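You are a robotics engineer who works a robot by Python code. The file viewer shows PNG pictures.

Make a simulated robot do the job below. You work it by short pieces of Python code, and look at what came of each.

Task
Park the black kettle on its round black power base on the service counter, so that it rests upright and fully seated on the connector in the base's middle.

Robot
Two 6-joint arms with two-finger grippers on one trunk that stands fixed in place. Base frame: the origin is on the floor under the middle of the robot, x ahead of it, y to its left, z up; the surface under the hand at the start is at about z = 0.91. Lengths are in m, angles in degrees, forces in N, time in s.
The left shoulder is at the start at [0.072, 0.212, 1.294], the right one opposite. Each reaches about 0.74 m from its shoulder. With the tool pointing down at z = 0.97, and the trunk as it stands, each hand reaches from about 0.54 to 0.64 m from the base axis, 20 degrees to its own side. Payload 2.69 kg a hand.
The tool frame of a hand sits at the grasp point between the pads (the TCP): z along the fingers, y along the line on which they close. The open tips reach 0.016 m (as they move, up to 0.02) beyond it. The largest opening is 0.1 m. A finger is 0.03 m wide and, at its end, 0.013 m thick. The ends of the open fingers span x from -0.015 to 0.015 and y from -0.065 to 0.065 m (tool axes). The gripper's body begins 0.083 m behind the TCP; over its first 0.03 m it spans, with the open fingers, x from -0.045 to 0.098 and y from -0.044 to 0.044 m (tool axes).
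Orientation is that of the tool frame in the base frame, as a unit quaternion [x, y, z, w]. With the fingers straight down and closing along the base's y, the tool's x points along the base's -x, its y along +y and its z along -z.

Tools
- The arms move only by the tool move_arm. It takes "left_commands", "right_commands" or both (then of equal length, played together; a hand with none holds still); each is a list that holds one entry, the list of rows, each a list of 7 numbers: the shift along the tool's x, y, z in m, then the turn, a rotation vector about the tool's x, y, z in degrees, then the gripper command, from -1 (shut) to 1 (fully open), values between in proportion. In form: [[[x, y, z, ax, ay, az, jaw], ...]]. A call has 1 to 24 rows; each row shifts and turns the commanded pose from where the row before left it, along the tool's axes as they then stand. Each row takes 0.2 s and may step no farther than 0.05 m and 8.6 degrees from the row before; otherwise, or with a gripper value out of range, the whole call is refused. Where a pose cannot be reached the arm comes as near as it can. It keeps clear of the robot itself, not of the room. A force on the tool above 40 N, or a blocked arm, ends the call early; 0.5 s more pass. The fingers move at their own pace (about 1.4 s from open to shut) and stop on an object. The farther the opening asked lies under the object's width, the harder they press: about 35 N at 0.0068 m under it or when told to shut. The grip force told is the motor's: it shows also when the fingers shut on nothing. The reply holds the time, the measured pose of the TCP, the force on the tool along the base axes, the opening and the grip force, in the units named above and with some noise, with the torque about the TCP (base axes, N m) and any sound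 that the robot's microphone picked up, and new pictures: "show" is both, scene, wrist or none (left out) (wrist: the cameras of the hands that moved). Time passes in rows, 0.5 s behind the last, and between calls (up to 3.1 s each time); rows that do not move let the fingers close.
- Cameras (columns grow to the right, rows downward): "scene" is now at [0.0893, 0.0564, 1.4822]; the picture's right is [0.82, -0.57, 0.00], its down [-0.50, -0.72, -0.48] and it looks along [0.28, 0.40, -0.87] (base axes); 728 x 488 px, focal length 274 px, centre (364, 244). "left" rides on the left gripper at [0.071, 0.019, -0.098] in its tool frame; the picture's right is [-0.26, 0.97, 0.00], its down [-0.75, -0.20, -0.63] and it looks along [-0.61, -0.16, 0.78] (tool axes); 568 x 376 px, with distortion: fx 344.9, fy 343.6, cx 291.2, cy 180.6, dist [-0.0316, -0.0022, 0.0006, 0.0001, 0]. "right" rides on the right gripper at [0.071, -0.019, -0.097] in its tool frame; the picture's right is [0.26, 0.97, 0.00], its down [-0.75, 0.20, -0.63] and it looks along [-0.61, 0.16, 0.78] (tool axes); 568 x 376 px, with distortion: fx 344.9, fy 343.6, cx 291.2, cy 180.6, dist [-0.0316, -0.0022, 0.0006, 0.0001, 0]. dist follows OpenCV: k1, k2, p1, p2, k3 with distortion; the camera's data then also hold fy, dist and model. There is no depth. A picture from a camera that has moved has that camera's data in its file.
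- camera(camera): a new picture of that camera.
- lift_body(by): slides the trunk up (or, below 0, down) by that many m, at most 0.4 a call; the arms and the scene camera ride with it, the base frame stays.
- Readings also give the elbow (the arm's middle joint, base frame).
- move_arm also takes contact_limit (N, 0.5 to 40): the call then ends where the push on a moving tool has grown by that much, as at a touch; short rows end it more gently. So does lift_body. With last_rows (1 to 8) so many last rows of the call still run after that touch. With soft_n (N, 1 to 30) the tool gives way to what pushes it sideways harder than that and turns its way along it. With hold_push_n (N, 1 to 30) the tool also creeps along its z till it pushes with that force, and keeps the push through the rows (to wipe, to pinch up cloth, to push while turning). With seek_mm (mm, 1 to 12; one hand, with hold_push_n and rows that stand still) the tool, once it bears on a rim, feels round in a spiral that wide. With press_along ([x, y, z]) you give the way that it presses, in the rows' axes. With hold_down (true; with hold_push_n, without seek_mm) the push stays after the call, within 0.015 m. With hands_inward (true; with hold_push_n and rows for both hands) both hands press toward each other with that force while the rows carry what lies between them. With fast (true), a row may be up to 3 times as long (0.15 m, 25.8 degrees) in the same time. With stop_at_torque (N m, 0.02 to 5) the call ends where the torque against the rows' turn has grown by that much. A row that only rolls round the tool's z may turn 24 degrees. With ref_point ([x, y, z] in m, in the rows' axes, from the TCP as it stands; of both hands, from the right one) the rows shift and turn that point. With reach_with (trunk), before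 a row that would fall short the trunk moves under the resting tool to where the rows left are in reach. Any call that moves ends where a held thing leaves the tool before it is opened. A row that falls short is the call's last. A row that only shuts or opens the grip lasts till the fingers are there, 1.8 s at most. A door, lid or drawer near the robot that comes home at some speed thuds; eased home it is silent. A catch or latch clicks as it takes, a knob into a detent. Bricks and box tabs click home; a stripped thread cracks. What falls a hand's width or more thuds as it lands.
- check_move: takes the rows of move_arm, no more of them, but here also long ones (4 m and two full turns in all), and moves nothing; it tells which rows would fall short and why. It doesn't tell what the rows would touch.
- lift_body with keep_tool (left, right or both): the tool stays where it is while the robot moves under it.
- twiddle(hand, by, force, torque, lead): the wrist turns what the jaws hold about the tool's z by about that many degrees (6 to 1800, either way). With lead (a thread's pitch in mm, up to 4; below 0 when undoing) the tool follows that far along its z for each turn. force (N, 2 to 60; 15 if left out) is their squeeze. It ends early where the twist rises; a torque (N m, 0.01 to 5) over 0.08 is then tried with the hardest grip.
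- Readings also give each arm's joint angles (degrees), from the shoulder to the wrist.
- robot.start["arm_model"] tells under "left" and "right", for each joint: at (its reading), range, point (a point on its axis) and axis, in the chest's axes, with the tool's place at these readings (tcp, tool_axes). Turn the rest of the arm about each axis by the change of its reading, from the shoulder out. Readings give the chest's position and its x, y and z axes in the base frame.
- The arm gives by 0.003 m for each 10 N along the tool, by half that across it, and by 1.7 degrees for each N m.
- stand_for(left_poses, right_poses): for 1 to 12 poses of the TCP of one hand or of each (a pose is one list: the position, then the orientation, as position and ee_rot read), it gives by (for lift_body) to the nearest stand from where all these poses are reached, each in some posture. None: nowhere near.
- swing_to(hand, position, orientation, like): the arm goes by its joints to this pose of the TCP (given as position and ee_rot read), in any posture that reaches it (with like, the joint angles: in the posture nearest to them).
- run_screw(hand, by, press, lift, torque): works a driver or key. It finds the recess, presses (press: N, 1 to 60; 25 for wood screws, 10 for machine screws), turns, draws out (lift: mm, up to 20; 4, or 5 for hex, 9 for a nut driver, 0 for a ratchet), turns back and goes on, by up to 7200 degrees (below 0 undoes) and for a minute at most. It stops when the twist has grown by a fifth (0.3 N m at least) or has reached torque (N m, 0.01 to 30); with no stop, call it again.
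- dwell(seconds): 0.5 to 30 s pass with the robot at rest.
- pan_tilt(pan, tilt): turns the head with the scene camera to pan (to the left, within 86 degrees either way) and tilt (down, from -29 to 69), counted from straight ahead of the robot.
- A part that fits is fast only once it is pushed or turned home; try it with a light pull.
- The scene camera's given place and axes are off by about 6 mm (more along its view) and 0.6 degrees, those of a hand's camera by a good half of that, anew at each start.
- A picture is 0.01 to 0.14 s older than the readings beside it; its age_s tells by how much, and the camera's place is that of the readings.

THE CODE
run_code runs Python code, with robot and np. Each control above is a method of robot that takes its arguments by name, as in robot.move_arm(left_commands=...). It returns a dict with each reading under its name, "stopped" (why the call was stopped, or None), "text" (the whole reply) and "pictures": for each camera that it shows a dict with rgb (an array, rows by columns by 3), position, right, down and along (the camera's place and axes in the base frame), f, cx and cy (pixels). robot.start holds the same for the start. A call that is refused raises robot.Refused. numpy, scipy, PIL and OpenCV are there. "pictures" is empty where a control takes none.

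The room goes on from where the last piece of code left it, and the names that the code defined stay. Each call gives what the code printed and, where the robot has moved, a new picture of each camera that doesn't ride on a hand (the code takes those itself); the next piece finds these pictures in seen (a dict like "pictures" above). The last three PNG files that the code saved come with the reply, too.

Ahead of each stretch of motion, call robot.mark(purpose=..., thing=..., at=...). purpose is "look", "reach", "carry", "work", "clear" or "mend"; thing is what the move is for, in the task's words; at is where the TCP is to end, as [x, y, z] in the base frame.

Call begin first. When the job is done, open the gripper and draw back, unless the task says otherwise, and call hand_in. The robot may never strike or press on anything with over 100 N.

Request:
begin()

```text
The code runs in /workdir/runs/start0.
time_s: 0.0
left_position: [0.282, 0.3038, 1.2267]
left_ee_rot: [-0.001, 1.0, -0.001, 0.001]
left_force: [-0.2, 0.3, 0.4]
left_torque: [-0.01, 0.01, 0.0]
left_grip_width: 0.1
left_gripper_force: 0.1
left_joint angles: [5.6, 127.7, 0.0, 121.3, -54.1, 76.3, -153.3]
left_elbow: [0.0903, 0.4373, 1.4695]
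right_position: [0.5233, 0.0541, 1.2536]
right_ee_rot: [0.001, 1.0, -0.001, 0.0]
right_force: [0.6, -0.7, -0.2]
right_torque: [-0.03, -0.02, -0.04]
right_grip_width: 0.0998
right_gripper_force: 0.2
right_joint angles: [106.9, -0.3, 0.0, 13.0, -156.7, 112.2, -152.8]
right_elbow: [0.3415, -0.0905, 1.3946]
trunk travel left (down, up): [-0.852, 0.088]
chest position: [-0.0008, 0.0013, 1.2934]
chest axes: [[1.0, 0.0, -0.0001], [0.0, 1.0, -0.0002], [0.0001, 0.0002, 1.0]]
head pan, tilt: [55.1, 61.0]
at 0 s; pictures: scene
```

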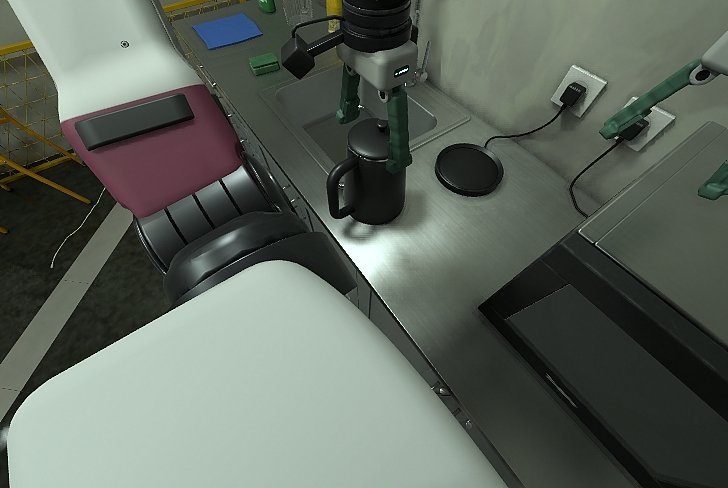

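```python
from PIL import Image
import cv2
print(robot.start.keys())
p=robot.start['pictures']['scene']
print({k:v for k,v in p.items() if k!='rgb'})
Image.fromarray(p['rgb']).crop((300,90,540,260)).resize((1440,1020),Image.BICUBIC).save('s.png')
L=robot.camera(camera='left'); R=robot.camera(camera='right')
print(L['text'])
pl=L['pictures']['left']; pr=R['pictures']['right']
print({k:v for k,v in pl.items() if k!='rgb'})
print({k:v for k,v in pr.items() if k!='rgb'})
Image.fromarray(pl['rgb']).resize((1136,752),Image.BICUBIC).save('l.png')
Image.fromarray(pr['rgb']).resize((1136,752),Image.BICUBIC).save('r.png')
print(robot.start['arm_model'])
```

```text
dict_keys(['stopped', 'text', 'time_s', 'left_position', 'left_ee_rot', 'left_force', 'left_torque', 'left_grip_width', 'left_gripper_force', 'left_joint angles', 'left_elbow', 'right_position', 'right_ee_rot', 'right_force', 'right_torque', 'right_grip_width', 'right_gripper_force', 'right_joint angles', 'right_elbow', 'trunk travel left (down, up)', 'chest position', 'chest axes', 'head pan, tilt', 'pictures', 'arm_model'])
{'position': array([0.0893, 0.0564, 1.4822]), 'right': array([ 0.8202, -0.5721,  0.    ]), 'down': array([-0.5003, -0.7173, -0.485 ]), 'along': array([ 0.2774,  0.3978, -0.8745]), 'f': 273.6, 'cx': 364.0, 'cy': 244.0, 'age_s': 0.029}
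taken
{'position': array([0.2092, 0.3222, 1.3253]), 'right': array([2.594e-01, 9.657e-01, 5.000e-04]), 'down': array([ 0.7514, -0.2021,  0.6282]), 'along': array([ 0.6068, -0.1625, -0.778 ]), 'f': 344.9, 'cx': 291.2, 'cy': 180.6, 'fy': 343.6, 'dist': array([-0.0316, -0.0022,  0.0006,  0.0001,  0.    ]), 'model': 'radial', 'age_s': 0.025}
{'position': array([0.453 , 0.0333, 1.3516]), 'right': array([-2.586e-01,  9.660e-01,  1.000e-04]), 'down': array([0.7506, 0.2009, 0.6295]), 'along': array([ 0.608 ,  0.1629, -0.7769]), 'f': 344.9, 'cx': 291.2, 'cy': 180.6, 'fy': 343.6, 'dist': array([-0.0316, -0.0022,  0.0006,  0.0001,  0.    ]), 'model': 'radial', 'age_s': 0.055}
{'left': {'at': [5.64, 127.67, 0.0, 121.32, -54.12, 76.32, -153.31], 'range': [[-66.0, 170.0], [-23.0, 147.0], [0.0, 0.0], [2.0, 144.0], [-164.0, 164.0], [-115.0, 115.0], [-172.0, 172.0]], 'point': [[0.0698, 0.1478, 0.0001], [0.0717, 0.212, 0.0002], [0.0687, 0.2803, 0.0528], [0.0892, 0.439, 0.1782], [0.168, 0.4243, 0.176], [0.2813, 0.3036, 0.1381], [0.2813, 0.3037, 0.0831]], 'axis': [[0.0, -0.9553, -0.2957], [0.9951, -0.029, 0.094], [0.0, 0.0, 0.0], [0.0921, 0.6099, -0.7871], [-0.8681, 0.4364, 0.2366], [0.4492, 0.8934, 0.0003], [-0.0001, -0.0002, 1.0]], 'slides': [False, False, False, False, False, False, False], 'tcp': [0.2813, 0.3037, -0.0669], 'tool_axes': [[-1.0, 0.0001, -0.0001], [0.0001, 1.0, 0.0002], [0.0001, 0.0002, -1.0]]}, 'right': {'at': [106.93, -0.26, 0.0, 13.01, -156.75, 112.2, -152.81], 'range': [[-66.0, 170.0], [-23.0, 147.0], [0.0, 0.0], [2.0, 144.0], [-164.0, 164.0], [-115.0, 115.0], [-172.0, 172.0]], 'point': [[0.0698, -0.1482, 0.0], [0.088, -0.2052, 0.0235], [0.1667, -0.1735, 0.0387], [0.3425, -0.0915, 0.0995], [0.418, -0.0649, 0.1046], [0.5238, 0.0533, 0.1651], [0.5238, 0.0533, 0.1101]], 'axis':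 [[0.0, -0.9554, 0.2953], [0.2913, -0.2825, -0.914], [0.0, 0.0, 0.0], [0.2868, -0.8857, 0.3652], [0.8236, 0.4226, 0.3782], [-0.4566, 0.8897, 0.0003], [0.0003, 0.0004, -1.0]], 'slides': [False, False, False, False, False, False, False], 'tcp': [0.5239, 0.0534, -0.0399], 'tool_axes': [[-1.0, 0.0004, -0.0003], [0.0004, 1.0, 0.0004], [0.0003, 0.0004, -1.0]]}}
at 0 s; pictures: s.png, l.png, r.png
```

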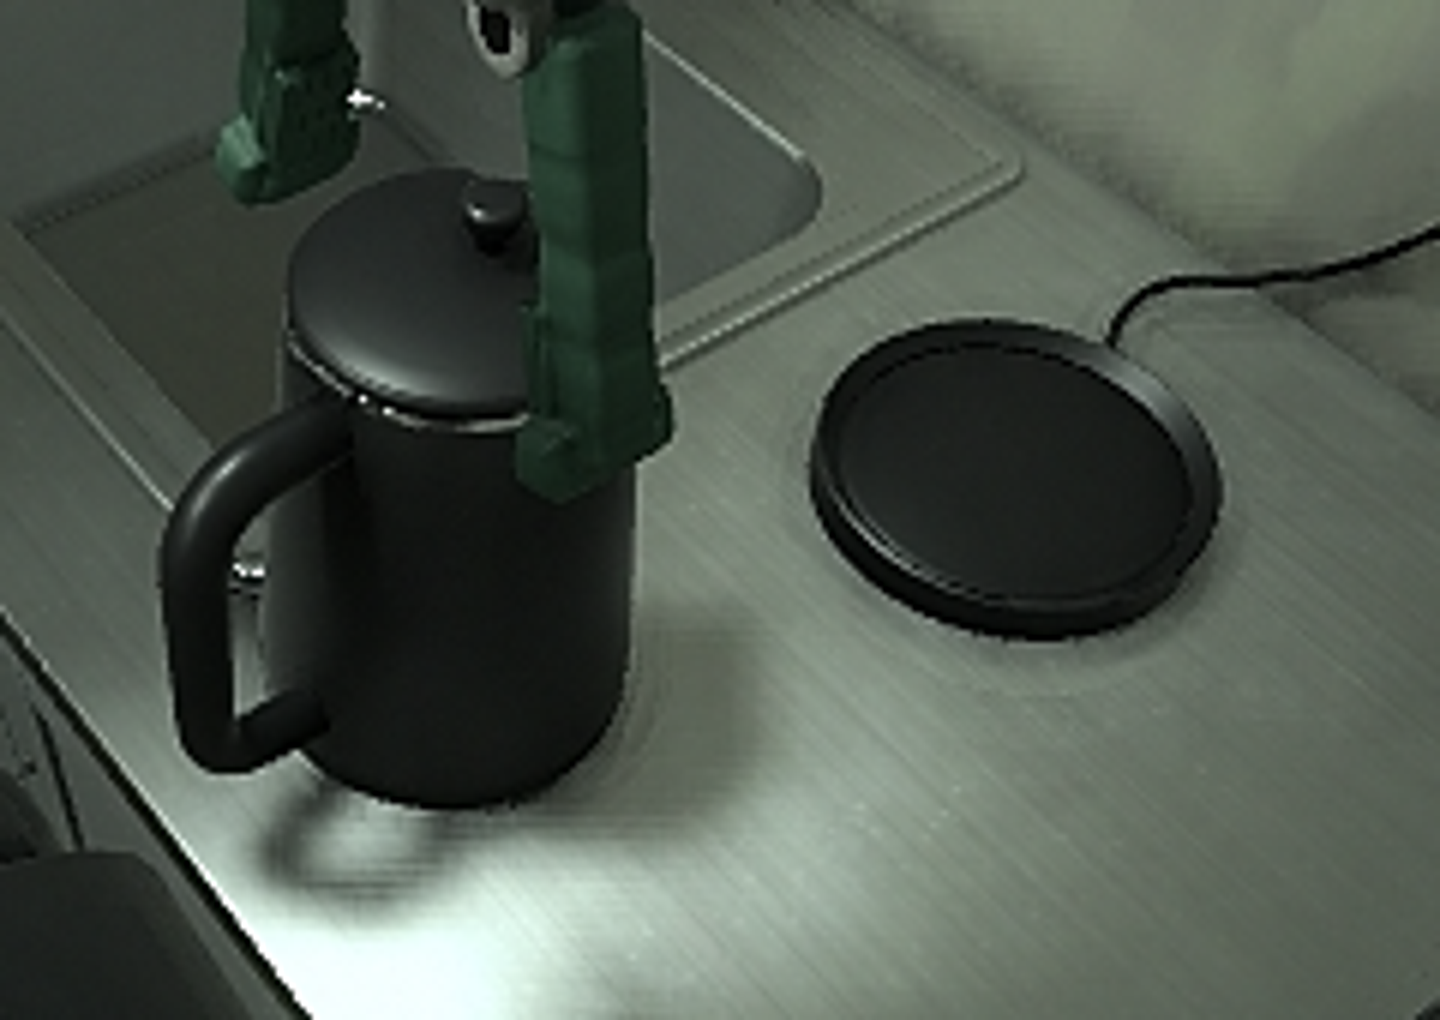

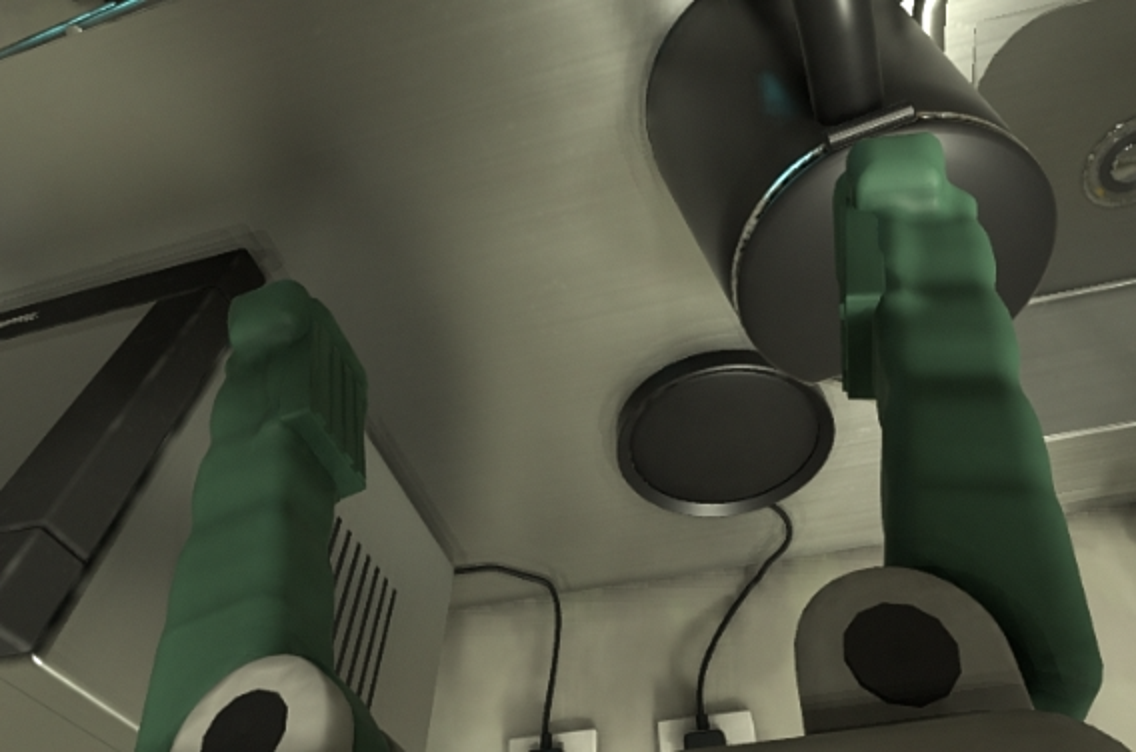

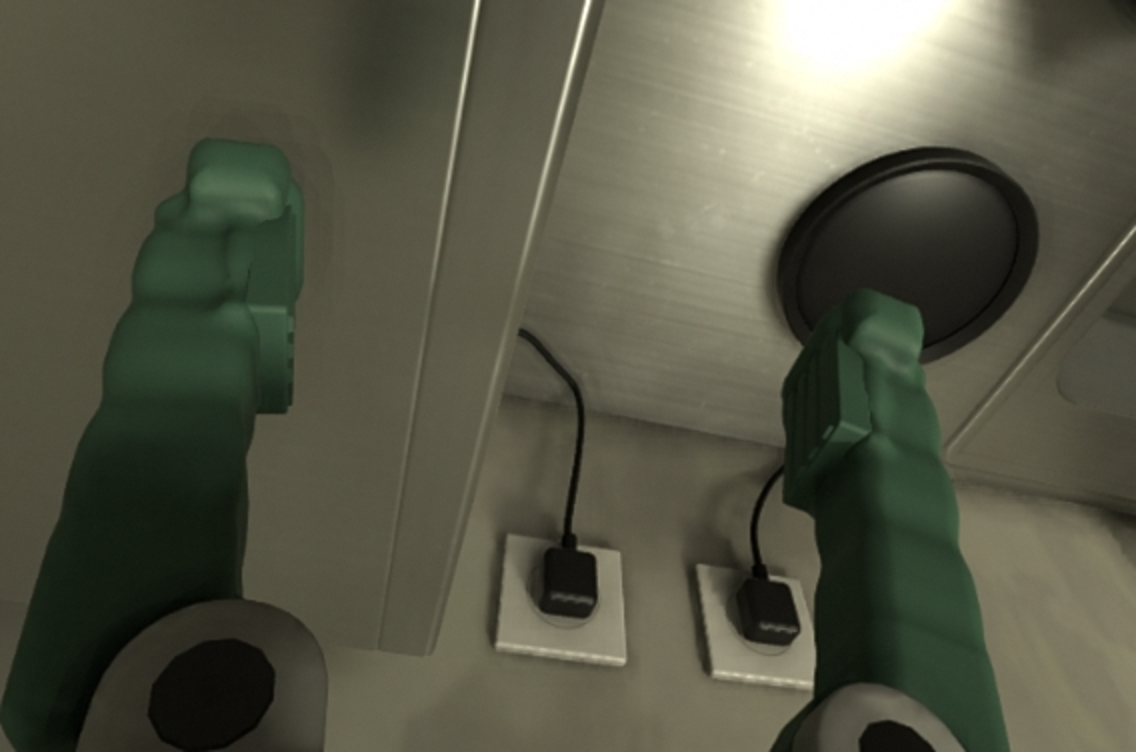

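```python
ps=robot.camera(camera='scene')['pictures']['scene']
def enh(p,box,s,name,g=0.5):
    a=p['rgb'].astype(float)/255
    a=(a**g*255).astype(np.uint8)
    im=Image.fromarray(a).crop(box); im=im.resize((im.width*s,im.height*s),Image.BICUBIC); im.save(name); return im
enh(ps,(310,100,520,240),7,'s.png')
enh(pl,(290,0,560,280),4,'l.png')
enh(pr,(370,50,540,200),6,'r.png')
def ray(p,u,v):
    if 'dist' in p:
        K=np.array([[p['f'],0,p['cx']],[0,p['fy'],p['cy']],[0,0,1]])
        x,y=cv2.undistortPoints(np.array([[[u,v]]],float),K,np.array(p['dist']))[0,0]
    else:
        x=(u-p['cx'])/p['f']; y=(v-p['cy'])/p['f']
    d=p['right']*x+p['down']*y+p['along']
    return np.array(p['position']),d/np.linalg.norm(d)
def atz(p,u,v,z):
    o,d=ray(p,u,v); return o+d*(z-o[2])/d[2]
def proj(p,X):
    X=np.atleast_2d(X)-p['position']
    c=np.stack([X@p['right'],X@p['down'],X@p['along']],1)
    x=c[:,0]/c[:,2]; y=c[:,1]/c[:,2]
    if 'dist' in p:
        k1,k2,p1,p2,k3=p['dist']; r2=x*x+y*y; s=1+k1*r2+k2*r2*r2
        x,y=x*s+2*p1*x*y+p2*(r2+2*x*x), y*s+p1*(r2+2*y*y)+2*p2*x*y
        return np.stack([x*p['f']+p['cx'],y*p['fy']+p['cy']],1)
    return np.stack([x*p['f']+p['cx'],y*p['f']+p['cy']],1)
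def tri(*a):
    A=np.zeros((3,3));b=np.zeros(3);rs=[ray(*x) for x in a]
    for o,d in rs:
        M=np.eye(3)-np.outer(d,d);A+=M;b+=M@o
    X=np.linalg.solve(A,b)
    return X,[np.linalg.norm(np.cross(X-o,d)) for o,d in rs]
print(tri((ps,300+1018/6,90+468/6),(pl,725/2,437/2),(pr,909/2,263/2)))
for z in (0.91,0.93):
  print(atz(ps,300+1018/6,90+468/6,z),atz(pl,725/2,437/2,z),atz(pr,909/2,263/2,z))
```

```text
(array([0.63981059, 0.33361641, 0.92035587]), [np.float64(0.007820810811124413), np.float64(0.004762032824079077), np.float64(0.00393444130194912)])
[0.65636623 0.3473042  0.91      ] [0.64500316 0.33106525 0.91      ] [0.64453873 0.33613608 0.91      ]
[0.63654567 0.33713628 0.93      ] [0.62401577 0.33063832 0.93      ] [0.63586397 0.32242067 0.93      ]
at 0 s; pictures: s.png, l.png, r.png
```

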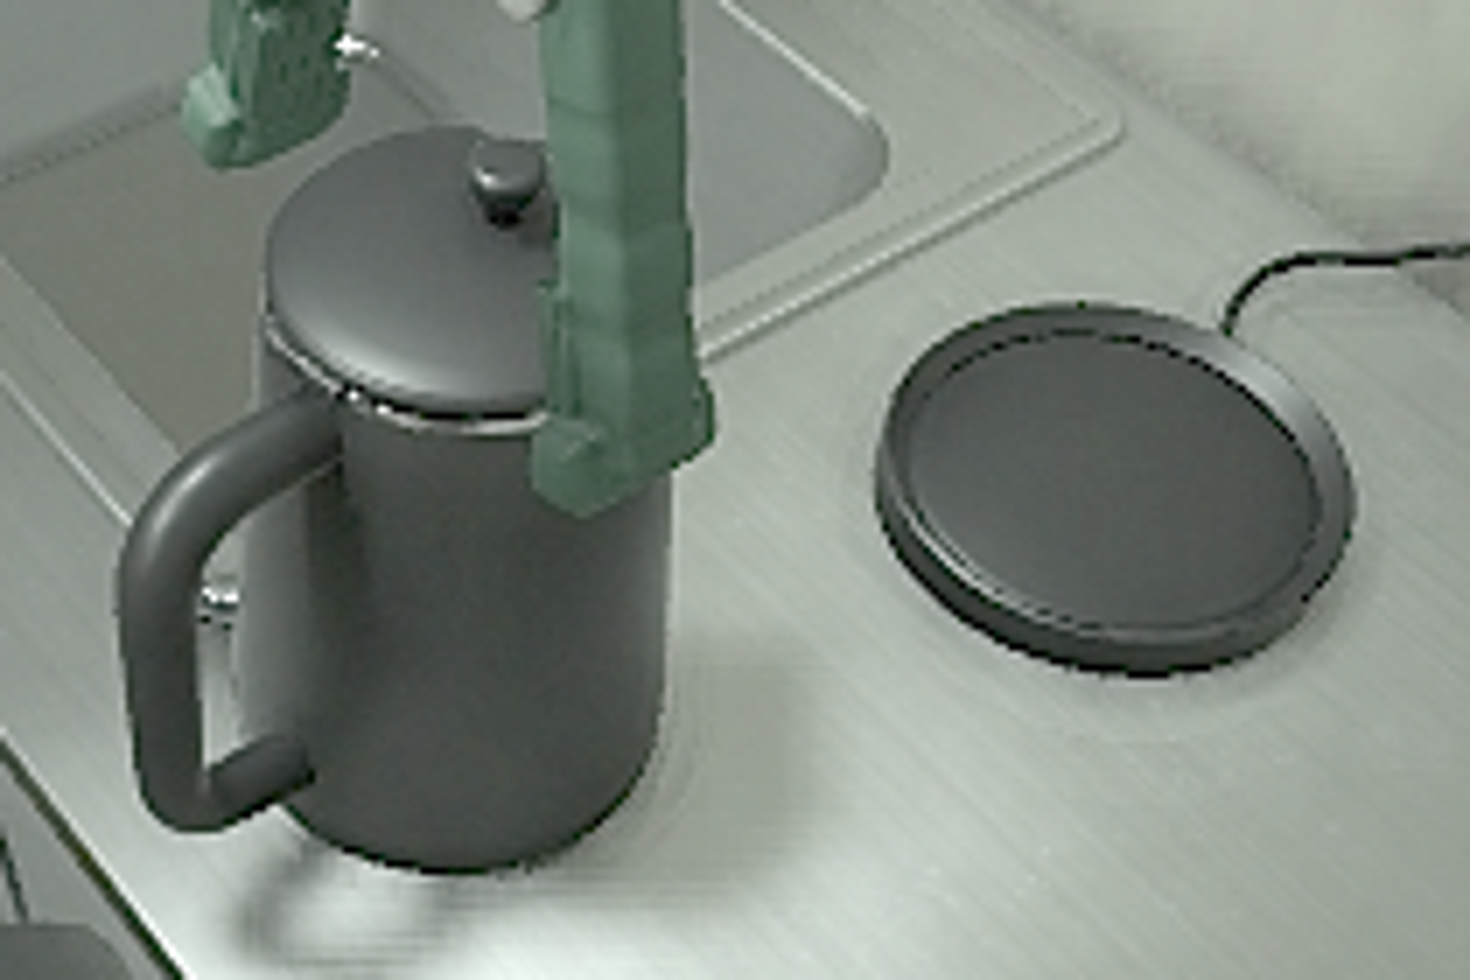

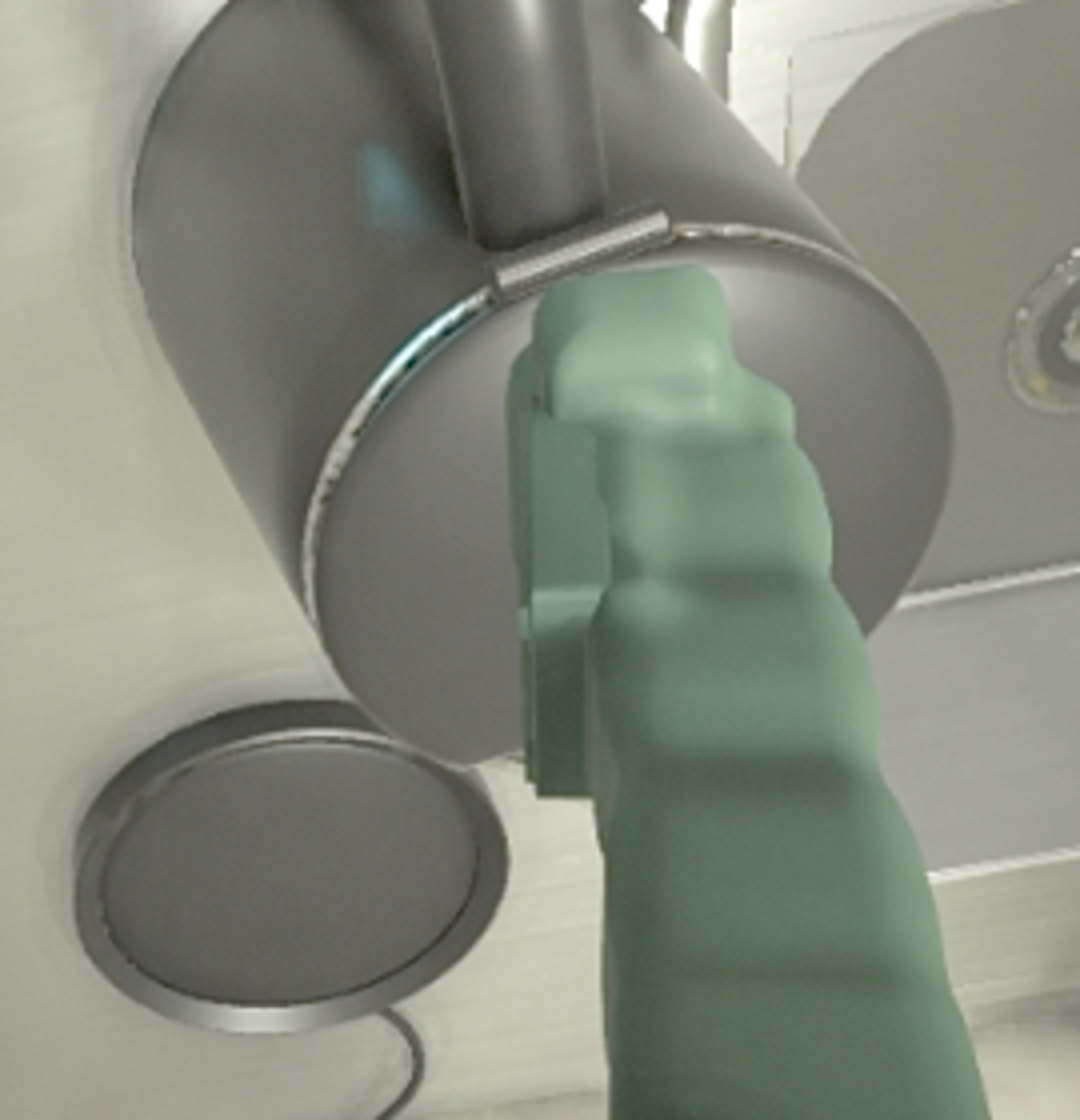

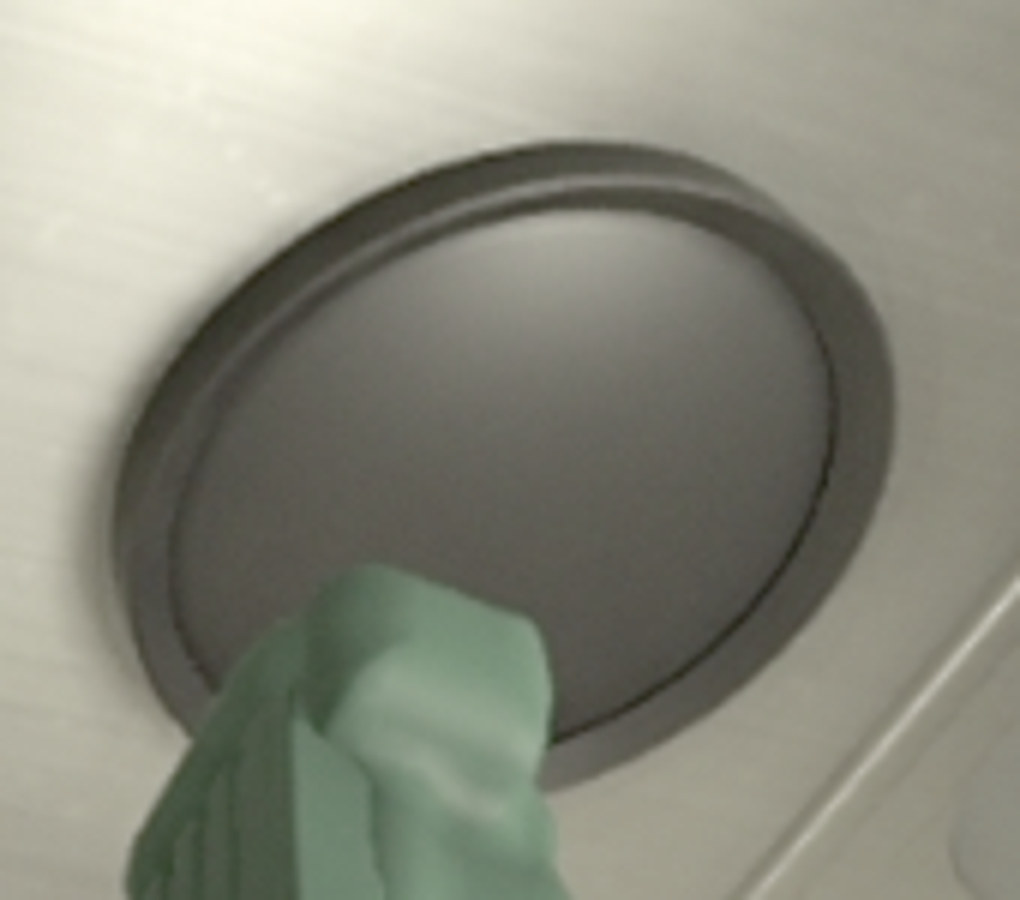

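```python
from scipy.optimize import least_squares
S=lambda pts:[(310+x/7,100+y/7) for x,y in pts]
Lf=lambda pts:[(290+x/4,y/4) for x,y in pts]
Rf=lambda pts:[(370+x/6,50+y/6) for x,y in pts]
def circ(p,pts,z):
    P=np.array([atz(p,u,v,z)[:2] for u,v in pts])
    r=least_squares(lambda c:np.linalg.norm(P-c[:2],axis=1)-c[2],[*P.mean(0),0.06])
    return np.round(r.x,4),round(np.std(r.fun),4)
bs=S([(1080,330),(1000,345),(935,390),(908,460),(950,555),(1040,613),(1140,632),(1250,608),(1305,560),(1322,505),(1290,430),(1230,380),(1160,345)])
bl=Lf([(103,895),(130,962),(200,995),(280,1003),(370,980),(440,935),(478,860),(460,800),(320,742),(200,768),(130,825)])
br=Rf([(172,570),(185,650),(215,690),(560,742),(680,680),(780,570),(833,430),(815,320),(740,240),(610,208),(450,240),(300,330),(205,450)])
for z in (0.91,0.915,0.92,0.925,0.93):
    print(z,circ(ps,bs,z),circ(pl,bl,z),circ(pr,br,z))
print('outer bottom')
os_=S([(885,530),(940,600),(1030,655),(1140,678),(1240,655),(1310,600)])
ol=Lf([(80,850),(130,770),(220,718),(330,700)])
orr=Rf([(115,510),(170,370),(290,250),(440,170),(590,140),(700,162)])
for z in (0.9,0.91):
    print(z,circ(ps,os_,z),circ(pl,ol,z),circ(pr,orr,z))
print('lid rim')
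ks=S([(268,320),(295,360),(340,395),(400,420),(470,430),(535,422)])
kl=Lf([(310,600),(312,530),(340,450),(390,375),(470,305),(690,230),(760,233),(840,258)])
ks2=S([(266,290),(275,230),(320,170),(390,133),(450,125)])
kl2=Lf([(900,305),(945,380),(953,450),(930,540),(880,620),(450,762),(380,730),(335,670)])
for z in (1.06,1.08,1.10,1.12,1.14):
    print(z,circ(ps,ks+ks2,z),circ(pl,kl+kl2,z),circ(pl,kl,z))
kb=S([(280,805),(340,850),(400,868),(470,876),(540,860),(610,815),(650,750)])
kbl=Lf([(230,5),(175,70),(140,150),(133,220),(140,290)])
for z in (0.90,0.91,0.92):
    print(z,circ(ps,kb,z),circ(pl,kbl,z))
```

```text
0.91 (array([0.6545, 0.3492, 0.0817]), np.float64(0.001)) (array([0.6509, 0.3294, 0.0794]), np.float64(0.0011)) (array([0.6523, 0.3383, 0.081 ]), np.float64(0.0008))
0.915 (array([0.6495, 0.3466, 0.081 ]), np.float64(0.001)) (array([0.6455, 0.3293, 0.0784]), np.float64(0.0011)) (array([0.65  , 0.3349, 0.08  ]), np.float64(0.0008))
0.92 (array([0.6446, 0.344 , 0.0803]), np.float64(0.001)) (array([0.6402, 0.3292, 0.0775]), np.float64(0.0011)) (array([0.6478, 0.3314, 0.0791]), np.float64(0.0008))
0.925 (array([0.6397, 0.3415, 0.0796]), np.float64(0.001)) (array([0.6349, 0.3291, 0.0765]), np.float64(0.001)) (array([0.6455, 0.328 , 0.0782]), np.float64(0.0008))
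0.93 (array([0.6347, 0.3389, 0.0789]), np.float64(0.001)) (array([0.6296, 0.329 , 0.0756]), np.float64(0.001)) (array([0.6433, 0.3245, 0.0773]), np.float64(0.0008))
outer bottom
0.9 (array([0.6502, 0.347 , 0.0902]), np.float64(0.0007)) (array([0.6531, 0.3329, 0.0938]), np.float64(0.0)) (array([0.6524, 0.3376, 0.0929]), np.float64(0.0005))
0.91 (array([0.6406, 0.342 , 0.0887]), np.float64(0.0007)) (array([0.6427, 0.3327, 0.0916]), np.float64(0.0)) (array([0.648 , 0.3308, 0.0909]), np.float64(0.0005))
lid rim
1.06 (array([0.4058, 0.4519, 0.0712]), np.float64(0.0012)) (array([0.4013, 0.4143, 0.0706]), np.float64(0.0006)) (array([0.3991, 0.4134, 0.0689]), np.float64(0.0002))
1.08 (array([0.3908, 0.4332, 0.0678]), np.float64(0.0011)) (array([0.3868, 0.4074, 0.0653]), np.float64(0.0005)) (array([0.3848, 0.4065, 0.0637]), np.float64(0.0001))
1.1 (array([0.3758, 0.4145, 0.0644]), np.float64(0.0011)) (array([0.3723, 0.4004, 0.0599]), np.float64(0.0005)) (array([0.3705, 0.3996, 0.0585]), np.float64(0.0001))
1.12 (array([0.3608, 0.3957, 0.0611]), np.float64(0.001)) (array([0.3578, 0.3935, 0.0546]), np.float64(0.0004)) (array([0.3561, 0.3928, 0.0533]), np.float64(0.0001))
1.14 (array([0.3458, 0.377 , 0.0577]), np.float64(0.0009)) (array([0.3434, 0.3865, 0.0493]), np.float64(0.0004)) (array([0.3418, 0.3859, 0.0481]), np.float64(0.0001))
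0.9 (array([0.3724, 0.4158, 0.079 ]), np.float64(0.0004)) (array([0.3754, 0.3996, 0.079 ]), np.float64(0.0003))
0.91 (array([0.3675, 0.4096, 0.0776]), np.float64(0.0004)) (array([0.3715, 0.3978, 0.0771]), np.float64(0.0003))
0.92 (array([0.3627, 0.4034, 0.0763]), np.float64(0.0004)) (array([0.3676, 0.396 , 0.0753]), np.float64(0.0003))
at 0 s; pictures: none, as the robot has not moved
```

```python
from scipy.spatial.transform import Rotation as Rot
def pert(p,d):
    q=dict(p); Rm=Rot.from_rotvec(d[3:6]).as_matrix()
    q['position']=p['position']+d[:3]
    for k in('right','down','along'): q[k]=Rm@p[k]
    return q
def cres(p,pts,c,z,r):
    P=np.array([atz(p,u,v,z)[:2] for u,v in pts]); return (np.linalg.norm(P-c,axis=1)-r)/0.001
def f(x):
    a,b,c=pert(ps,x[0:6]),pert(pl,x[6:12]),pert(pr,x[12:18])
    B=x[18:20];zb,rb,zt,ro=x[20:24];K=x[24:26];rk,zl,rl=x[26:29]
    out=[x[0:3]/0.006,x[3:6]/np.radians(0.5),x[6:9]/0.003,x[9:12]/np.radians(0.35),x[12:15]/0.003,x[15:18]/np.radians(0.35),[(zt-0.91)/0.01]]
    out+=[cres(a,bs,B,zb,rb),cres(b,bl,B,zb,rb),cres(c,br,B,zb,rb),cres(a,os_,B,zt,ro),cres(b,ol,B,zt,ro),cres(c,orr,B,zt,ro)]
    out+=[cres(a,kb,K,zt,rk),cres(b,kbl,K,zt,rk),cres(a,ks,K,zl,rl),cres(b,kl,K,zl,rl)]
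    return np.concatenate(out)
x0=np.r_[np.zeros(18),0.645,0.331,0.92,0.078,0.91,0.091,0.369,0.398,0.077,1.105,0.058]
r=least_squares(f,x0,x_scale=0.01); x=r.x
print(np.round(x[:18].reshape(3,6),4)); print(np.round(x[18:],4), r.cost)
print(np.round(np.sqrt(np.diag(np.linalg.inv(r.jac.T@r.jac)))[18:],4))
cs,cl,cr=pert(ps,x[0:6]),pert(pl,x[6:12]),pert(pr,x[12:18])
K=x[24:26];zl=x[27]
h1=atz(cl,*Lf([(497,285)])[0],zl+0.004);h2=atz(cl,*Lf([(667,222)])[0],zl+0.004)
print('hinge',h1,h2,np.degrees(np.arctan2(*((h1+h2)[:2]/2-K)[::-1])), np.degrees(np.arctan2(*(h2-h1)[1::-1])))
for z in (1.08,1.09,1.1):
  for pt in Lf([(535,230),(510,5)]):
    P=atz(cl,*pt,z); print(z,P,np.degrees(np.arctan2(*(P[:2]-K)[::-1])),np.linalg.norm(P[:2]-K))
hp=S([(320,425),(260,452),(200,495),(165,550),(157,610),(163,700),(175,790),(230,788),(295,760)])
for ang in (180,185,190,195):
    u=np.array([np.cos(np.radians(ang)),np.sin(np.radians(ang)),0]);n=np.array([-u[1],u[0],0])
    o_=[]
    for pt in hp:
        o,d=ray(cs,*pt); t=((np.r_[K,0]-o)@n)/(d@n); P=o+d*t
        o_.append((round((P-np.r_[K,0])@u,3),round(P[2],3)))
    print(ang,[tuple(map(float,a)) for a in o_])
# pads
Rt=Rot.from_quat(robot.start['left_ee_rot']).as_matrix();T=np.array(robot.start['left_position'])
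for pt,yy in [((300,415),-.05),((365,485),-.05),((366,378),-.05),((312,300),-.05),((842,305),.05),((846,397),.05),((836,190),.05)]:
    o,d=ray(pl,pt[0]/2,pt[1]/2);o=Rt.T@(o-T);d=Rt.T@d;print(np.round(o+d*(yy-o[1])/d[1],4))
```

```text
[[ 0.0055 -0.0013 -0.0035 -0.0068  0.0017 -0.0061]
 [-0.0016 -0.0009  0.0035  0.0104 -0.0025 -0.0009]
 [ 0.0003  0.0012 -0.0023  0.0025  0.0038  0.0007]]
[0.6456 0.3328 0.919  0.079  0.9064 0.0892 0.3733 0.4023 0.0781 1.1006
 0.0601] 26.353076303845256
[0.0049 0.0034 0.0054 0.0009 0.0054 0.0012 0.0029 0.0033 0.0013 0.0039
 0.001 ]
hinge [0.31364231 0.38090189 1.10455138] [0.30991946 0.40869094 1.10455138] -173.00306334015784 97.6303812038199
1.08 [0.31647652 0.39469371 1.08      ] -172.32957545123733 0.05733596150531225
1.08 [0.27682543 0.3920028  1.08      ] -173.8802068509196 0.09702696421825112
1.09 [0.31209846 0.39174363 1.09      ] -170.17115535186355 0.06211267445037879
1.09 [0.27404137 0.38916089 1.09      ] -172.43297694397424 0.10013006815875641
1.1 [0.3077204  0.38879355 1.1       ] -168.32321279446282 0.06696489320839286
1.1 [0.2712573  0.38631899 1.1       ] -171.07355953903894 0.10329319516126667
180 [(0.053, 1.073), (0.073, 1.074), (0.094, 1.069), (0.107, 1.055), (0.113, 1.033), (0.115, 0.991), (0.116, 0.942), (0.095, 0.926), (0.068, 0.921)]
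185 [(0.056, 1.078), (0.078, 1.082), (0.099, 1.08), (0.113, 1.067), (0.118, 1.046), (0.121, 1.006), (0.122, 0.959), (0.1, 0.94), (0.072, 0.931)]
190 [(0.06, 1.085), (0.083, 1.091), (0.105, 1.091), (0.119, 1.081), (0.125, 1.06), (0.128, 1.022), (0.128, 0.977), (0.106, 0.956), (0.077, 0.943)]
195 [(0.066, 1.093), (0.09, 1.101), (0.114, 1.104), (0.128, 1.096), (0.134, 1.077), (0.137, 1.041), (0.137, 0.997), (0.115, 0.973), (0.084, 0.956)]
[ 0.0065 -0.05   -0.012 ]
[-0.0166 -0.05   -0.0085]
[-0.006  -0.05    0.0122]
[ 0.0159 -0.05    0.0103]
[-0.0199  0.05    0.0209]
[-0.0466  0.05    0.0207]
[0.0067 0.05   0.0214]
at 0 s; pictures: none, as the robot has not moved
```

```python
print('wall foot',atz(cr,320,212,0.907),atz(cl,280,297,0.907),atz(cs,300+1200/6,90+255/6,0.907))
print('plug1',tri((cs,571,96),(cr,767/2,612/2)),'plug2',tri((cs,631,131),(cr,569/2,583/2)))
print('microwave corner',atz(cs,478,308,0.92),atz(cl,245/2,250/2,0.92))
def Rdown(yaw,pitch=0.0):
    return Rot.from_euler('z',yaw,degrees=True)*Rot.from_euler('y',180-pitch,degrees=True)
cmd={'p':np.array(robot.start['left_position']),'R':Rot.from_quat(robot.start['left_ee_rot']),'j':1.0}
def rows_from(poses,c=None):
    c=dict(c or cmd); rows=[]
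    for p,Rr,j in poses:
        d=c['R'].inv().apply(np.array(p)-c['p']); w=(c['R'].inv()*Rr).as_rotvec(degrees=True)
        rows.append([*map(float,d),*map(float,w),float(j)]); c={'p':np.array(p,float),'R':Rr,'j':j}
    return rows,c
def line(p,Rr,j,n,c=None,ease=True):
    c=c or cmd; out=[]; w=(c['R'].inv()*Rr).as_rotvec()
    for i in range(1,n+1):
        s=i/n
        if ease: s=0.5*s+0.5*(0.5-0.5*np.cos(np.pi*s))
        out.append((c['p']+(np.array(p)-c['p'])*s,c['R']*Rot.from_rotvec(w*s),c['j']+(j-c['j'])*s))
    return out
def go(poses,**kw):
    global cmd
    rows,c=rows_from(poses)
    r=robot.move_arm(left_commands=[rows],**kw); cmd=c
    print(r['text']); return r
yaw=7.5
uh=-np.array([np.cos(np.radians(yaw)),np.sin(np.radians(yaw)),0])
G=np.r_[K,1.083]+uh*0.086
Bc=x[18:20]
print(G)
ps_=[(G+[0,0,0.065],Rdown(yaw),0.3),(G,Rdown(yaw),0.3),(G+[0,0,0.05],Rdown(yaw),-1),(np.r_[Bc,1.135]+uh*0.086,Rdown(yaw),-1),(np.r_[Bc,1.095]+uh*0.086,Rdown(yaw),-1),(np.r_[Bc,1.2]+uh*0.13,Rdown(yaw),1)]
print(robot.check_move(left_commands=[rows_from(ps_)[0]])['text'])
```

```text
wall foot [0.85324637 0.19656505 0.907     ] [0.84551036 0.12912461 0.907     ] [0.84205116 0.38724488 0.907     ]
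plug1 (array([0.84337751, 0.27405775, 1.08507879]), [np.float64(0.0009349497864183377), np.float64(0.0009349497864184911)]) plug2 (array([0.83431227, 0.12748776, 1.09041912]), [np.float64(0.0021163486893492245), np.float64(0.0021163486893494904)])
microwave corner [0.37752803 0.04485368 0.92      ] [0.3724832  0.04586291 0.92      ]
[0.28803519 0.39112136 1.083     ]
left hand would fall short: row 1, 2, 3, 4, 5, 6 (row 1: the arm can't take that pose from this posture; short by 0.072 m and 4.0 degrees; no clear posture reaches the last pose from here; it does with the tool turned by [4.0, -30.0, 0.0] degrees about the base axes; with reach_with the robot looks for a place from which the rows are in reach)
at 0 s; pictures: scene
```

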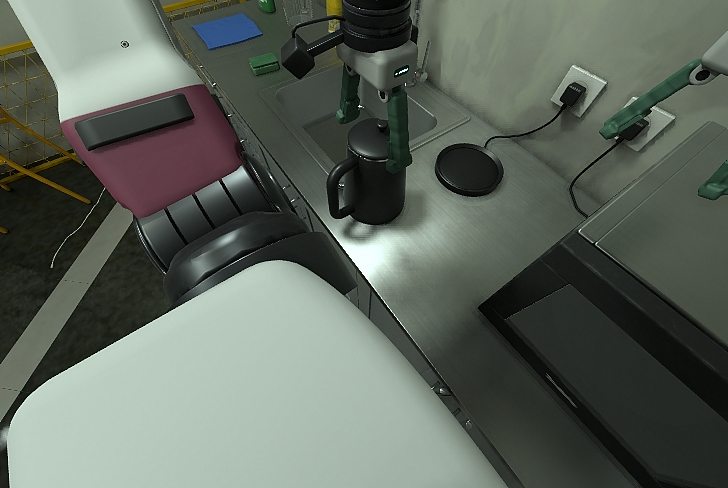

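```python
AM=robot.start['arm_model']['left']
chest=np.array(robot.start['chest position'])
def fk(q,dz=0,pts=False):
    Rm=np.eye(3);t=np.zeros(3);P=[]
    for i in range(7):
        a=np.array(AM['axis'][i]);p=np.array(AM['point'][i])
        P.append(Rm@p+t+chest+[0,0,dz])
        if np.linalg.norm(a)<0.5: continue
        Ri=Rot.from_rotvec(a/np.linalg.norm(a)*np.radians(q[i]-AM['at'][i])).as_matrix()
        t=t+Rm@(p-Ri@p);Rm=Rm@Ri
    pos=Rm@np.array(AM['tcp'])+t+chest+[0,0,dz]; Rr=Rm@np.array(AM['tool_axes']).T
    return (pos,Rr,P) if pts else (pos,Rr)
idx=[0,1,3,4,5,6];rng=np.array(AM['range'])[idx]
def ik(p,Rr,q0,dz=0):
    def f(v):
        q=np.zeros(7);q[idx]=v;a,b=fk(q,dz)
        return np.r_[a-p,0.2*Rot.from_matrix(b@Rr.as_matrix().T).as_rotvec()]
    r=least_squares(f,np.clip(np.array(q0)[idx],rng[:,0]+.01,rng[:,1]-.01),bounds=(rng[:,0],rng[:,1]))
    q=np.zeros(7);q[idx]=r.x;return q,np.linalg.norm(r.fun)
q0=np.array(AM['at'])
for pitch in (0,15,30,45,60):
    print('pitch',pitch)
    q=q0
    for p,_,_ in ps_:
        q,e=ik(p,Rdown(yaw,pitch),q); print('  ',np.round(p,3),np.round(q),round(e,4),np.round(fk(q,0,True)[2][3],3))
    print(robot.check_move(left_commands=[rows_from([(p,Rdown(yaw,pitch),j) for p,_,j in ps_])[0]])['text'])
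```

```text
pitch 0
   [0.288 0.391 1.148] [  -2.  107.    0.  111.  -75.   85. -153.] 0.0143 [0.096 0.489 1.375]
   [0.288 0.391 1.083] [ -18.  108.    0.  113.  -80.   67. -154.] 0.0002 [0.09  0.489 1.374]
   [0.288 0.391 1.133] [  -6.  107.    0.  112.  -76.   81. -153.] 0.0121 [0.094 0.489 1.375]
   [0.56  0.322 1.135] [  60.   40.    0.   55. -146.  115. -172.] 0.0258 [0.329 0.349 1.232]
   [0.56  0.322 1.095] [  56.   38.    0.   58. -148.  115. -172.] 0.0181 [0.324 0.346 1.211]
   [0.517 0.316 1.2  ] [  53.   52.    0.   74. -124.  115. -166.] 0.0634 [0.29  0.402 1.232]
left hand would fall short: row 1, 2, 3, 4, 5, 6 (row 1: the arm can't take that pose from this posture; short by 0.072 m and 4.0 degrees; no clear posture reaches the last pose from here; it does with the tool turned by [4.0, -30.0, 0.0] degrees about the base axes; with reach_with the robot looks for a place from which the rows are in reach)
pitch 15
   [0.288 0.391 1.148] [  -1.  109.    0.  121.  -85.   77. -140.] 0.0433 [0.096 0.486 1.386]
   [0.288 0.391 1.083] [ -20.  112.    0.  123.  -94.   55. -137.] 0.0266 [0.097 0.483 1.392]
   [0.288 0.391 1.133] [  -5.  109.    0.  122.  -87.   72. -140.] 0.0406 [0.096 0.485 1.387]
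   [0.56  0.322 1.135] [  53.   42.    0.   72. -143.  113. -170.] 0.0 [0.309 0.367 1.209]
   [0.56  0.322 1.095] [  48.   40.    0.   73. -144.  108. -171.] 0.0 [0.299 0.366 1.186]
   [0.517 0.316 1.2  ] [  51.   53.    0.   85. -126.  115. -161.] 0.027 [0.283 0.408 1.229]
left hand would fall short: row 1, 2, 3, 4, 6 (row 1: the arm can't take that pose from this posture; short by 0.092 m and 13.0 degrees; no clear posture reaches the last pose from here; it does with the tool turned by [-14.0, -2.0, -4.0] degrees about the base axes; with reach_with the robot looks for a place from which the rows are in reach)
pitch 30
   [0.288 0.391 1.148] [ -12.  130.    0.  144. -116.   52.  -93.] 0.0605 [0.115 0.436 1.471]
   [0.288 0.391 1.083] [ -37.  141.    0.  144. -153.   38.  -59.] 0.0305 [0.175 0.408 1.474]
   [0.288 0.391 1.133] [ -22.  139.    0.  144. -128.   42.  -79.] 0.0546 [0.144 0.408 1.491]
   [0.56  0.322 1.135] [ -39.  147.    0.  106.  -37.   -1. -172.] 0.0864 [0.194 0.386 1.483]
   [0.56  0.322 1.095] [ -44.  147.    0.  108.  -38.   -7. -172.] 0.099 [0.204 0.389 1.472]
   [0.517 0.316 1.2  ] [ -28.  147.    0.  105.  -36.   15. -172.] 0.044 [0.172 0.38  1.503]
left hand would fall short: row 1, 2, 3, 4 (row 1: the arm can't take that pose from this posture; short by 0.099 m and 26.0 degrees; another posture of the arm reaches the last pose; with reach_with the robot looks for a place from which the rows are in reach)
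pitch 45
   [0.288 0.391 1.148] [ -17.  133.    0.  144. -132.   48.  -79.] 0.0681 [0.126 0.427 1.478]
   [0.288 0.391 1.083] [ -35.  123.    0.  144. -162.   47.  -68.] 0.0415 [0.126 0.462 1.425]
   [0.288 0.391 1.133] [ -21.  132.    0.  144. -139.   47.  -75.] 0.0631 [0.132 0.433 1.469]
   [0.56  0.322 1.135] [ -43.  147.    0.  108.  -40.  -15. -172.] 0.0701 [0.201 0.388 1.475]
   [0.56  0.322 1.095] [ -48.  147.    0.  109.  -41.  -20. -172.] 0.0855 [0.21  0.392 1.463]
   [0.517 0.316 1.2  ] [ -32.  147.    0.  108.  -39.   -1. -172.] 0.0298 [0.179 0.382 1.497]
left hand would fall short: row 1, 2, 3, 4 (row 1: the arm can't take that pose from this posture; short by 0.103 m and 40.0 degrees; another posture of the arm reaches the last pose; with reach_with the robot looks for a place from which the rows are in reach)
pitch 60
   [0.288 0.391 1.148] [ -20.  126.    0.  144. -149.   52.  -72.] 0.0897 [0.12  0.451 1.449]
   [0.288 0.391 1.083] [ -30.  106.    0.  144. -164.   54.  -82.] 0.0658 [0.08  0.493 1.362]
   [0.288 0.391 1.133] [ -27.  122.    0.  144. -161.   52.  -69.] 0.0848 [0.117 0.464 1.427]
   [0.56  0.322 1.135] [  24.   49.    0.  111. -151.   73. -151.] 0.0 [0.202 0.42  1.137]
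   [0.56  0.322 1.095] [  20.   45.    0.  109. -155.   67. -153.] 0.0 [0.187 0.408 1.112]
   [0.517 0.316 1.2  ] [  29.   62.    0.  122. -140.   83. -140.] 0.0 [0.2   0.456 1.197]
left hand would fall short: row 1, 2, 3, 4 (row 1: the arm can't take that pose from this posture; short by 0.106 m and 54.0 degrees; another posture of the arm reaches the last pose; with reach_with the robot looks for a place from which the rows are in reach)
at 0 s; pictures: scene
```

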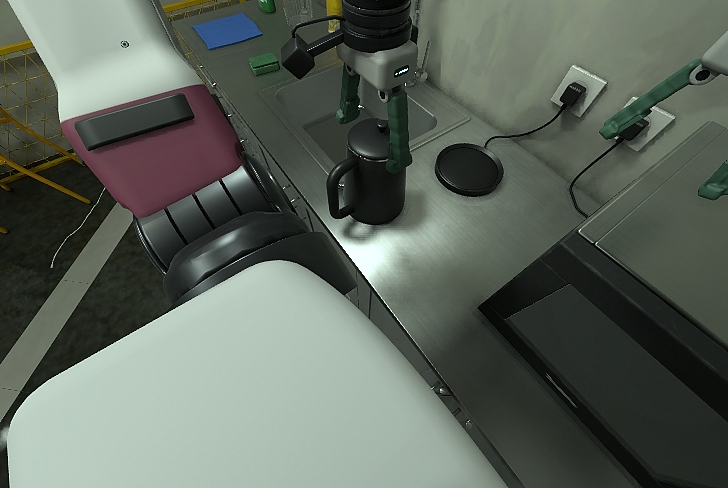

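```python
import time
AX=np.array(AM['axis'],float);PT=np.array(AM['point'],float);AT=np.array(AM['at'])
for i in idx: AX[i]/=np.linalg.norm(AX[i])
def sk(a): return np.array([[0,-a[2],a[1]],[a[2],0,-a[0]],[-a[1],a[0],0]])
SK=[sk(a) for a in AX];SK2=[s@s for s in SK];TCP=np.array(AM['tcp']);TA=np.array(AM['tool_axes']).T
def fkj(v,dz=0):
    Rm=np.eye(3);t=np.zeros(3);A=[];P=[]
    for k,i in enumerate(idx):
        A.append(Rm@AX[i]);P.append(Rm@PT[i]+t)
        th=np.radians(v[k]-AT[i]);Ri=np.eye(3)+np.sin(th)*SK[i]+(1-np.cos(th))*SK2[i]
        t=t+Rm@(PT[i]-Ri@PT[i]);Rm=Rm@Ri
    pos=Rm@TCP+t;A=np.array(A);P=np.array(P)
    J=np.vstack([np.cross(A,pos-P).T,0.2*A.T])
    off=chest+[0,0,dz]
    return pos+off,Rm@TA,J,P+off
def ik2(p,Rr,v0,dz=0,it=60):
    v=np.array(v0,float);M=Rr.as_matrix()
    for _ in range(it):
        a,b,J,P=fkj(v,dz)
        e=np.r_[p-a,0.2*cv2.Rodrigues(M@b.T)[0].ravel()]
        if np.linalg.norm(e)<1e-4:break
        d=np.degrees(np.linalg.solve(J.T@J+1e-4*np.eye(6),J.T@e));m=np.abs(d).max()
        if m>15:d*=15/m
        v=np.clip(v+d,rng[:,0],rng[:,1])
    return v,np.linalg.norm(e),np.linalg.svd(J)[1][-1]
rs=np.random.RandomState(0)
seeds=[AT[idx]]+[rs.uniform(rng[:,0],rng[:,1]) for _ in range(14)]
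def allik(p,Rr,dz=0):
    out=[]
    for s in seeds:
        v,e,sv=ik2(p,Rr,s,dz,40)
        if e<5e-4 and not any(np.abs(v-o[0]).max()<3 for o in out): out.append((v,sv))
    return out
t=time.time()
for dz in (0,0.08):
  for pitch in (0,10,20,30,45,60,90):
    print('dz',dz,'pitch',pitch)
    for nm,p in (('pick',G),('lift',G+[0,0,0.04]),('over',np.r_[Bc,1.125]+uh*0.086)):
        print('   ',nm,[(np.round(v).astype(int).tolist(),round(float(s),3)) for v,s in allik(p,Rdown(yaw,pitch),dz)])
print(time.time()-t)
```

```text
dz 0 pitch 0
    pick [([-18, 108, 113, -80, 67, -154], 0.0)]
    lift []
    over []
dz 0 pitch 10
    pick []
    lift []
    over []
dz 0 pitch 20
    pick []
    lift []
    over [([49, 43, 78, -142, 108, -168], 0.094)]
dz 0 pitch 30
    pick []
    lift []
    over [([41, 26, 104, 21, -114, 22], 0.076), ([42, 45, 89, -141, 101, -163], 0.098)]
dz 0 pitch 45
    pick []
    lift []
    over [([32, 23, 114, 13, -100, 21], 0.074), ([32, 47, 102, -144, 87, -157], 0.086)]
dz 0 pitch 60
    pick []
    lift []
    over [([23, 19, 118, 3, -82, 19], 0.079), ([23, 48, 110, -152, 71, -151], 0.079)]
dz 0 pitch 90
    pick [([-53, 56, 119, -105, -37, 155], 0.055)]
    lift [([-59, 67, 126, -93, -45, 149], 0.05)]
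    over [([9, 10, 109, -17, -30, 25], 0.052)]
dz 0.08 pitch 0
    pick [([-8, 76, 111, -105, 88, -154], 0.052), ([-12, 69, 138, 68, -98, 48], 0.037)]
    lift [([-8, 87, 113, -96, 84, -152], 0.036), ([-16, 92, 140, 80, -79, 54], 0.019)]
    over []
dz 0.08 pitch 10
    pick [([-19, 87, 118, -106, 67, -148], 0.039), ([-23, 74, 143, 56, -81, 52], 0.028)]
    lift []
    over [([46, 22, 79, 22, -114, 16], 0.084)]
dz 0.08 pitch 20
    pick [([-30, 98, 123, -115, 46, -134], 0.03)]
    lift []
    over [([39, 21, 91, 19, -109, 18], 0.093), ([40, 39, 77, -146, 98, -170], 0.097)]
dz 0.08 pitch 30
    pick [([-37, 104, 131, -140, 37, -108], 0.024)]
    lift []
    over [([33, 20, 99, 14, -101, 18], 0.089), ([33, 40, 87, -146, 91, -166], 0.098)]
dz 0.08 pitch 45
    pick [([-44, 47, 143, 8, -51, 42], 0.04)]
    lift []
    over [([23, 17, 107, 7, -86, 17], 0.087), ([24, 40, 98, -151, 76, -161], 0.086)]
dz 0.08 pitch 60
    pick [([-47, 33, 135, -5, -29, 38], 0.045)]
    lift [([-52, 46, 140, -16, -31, 59], 0.021)]
    over [([15, 13, 109, -1, -65, 16], 0.088), ([15, 39, 104, -159, 59, -157], 0.078)]
dz 0.08 pitch 90
    pick [([-48, 27, 128, 67, 16, -42], 0.009)]
    lift [([-49, 48, 111, -119, -33, 165], 0.057), ([-52, 44, 138, 97, 27, -62], 0.032)]
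    over [([5, 17, 84, -84, -7, 101], 0.008)]
13.11274790763855
at 0 s; pictures: none, as the robot has not moved
```

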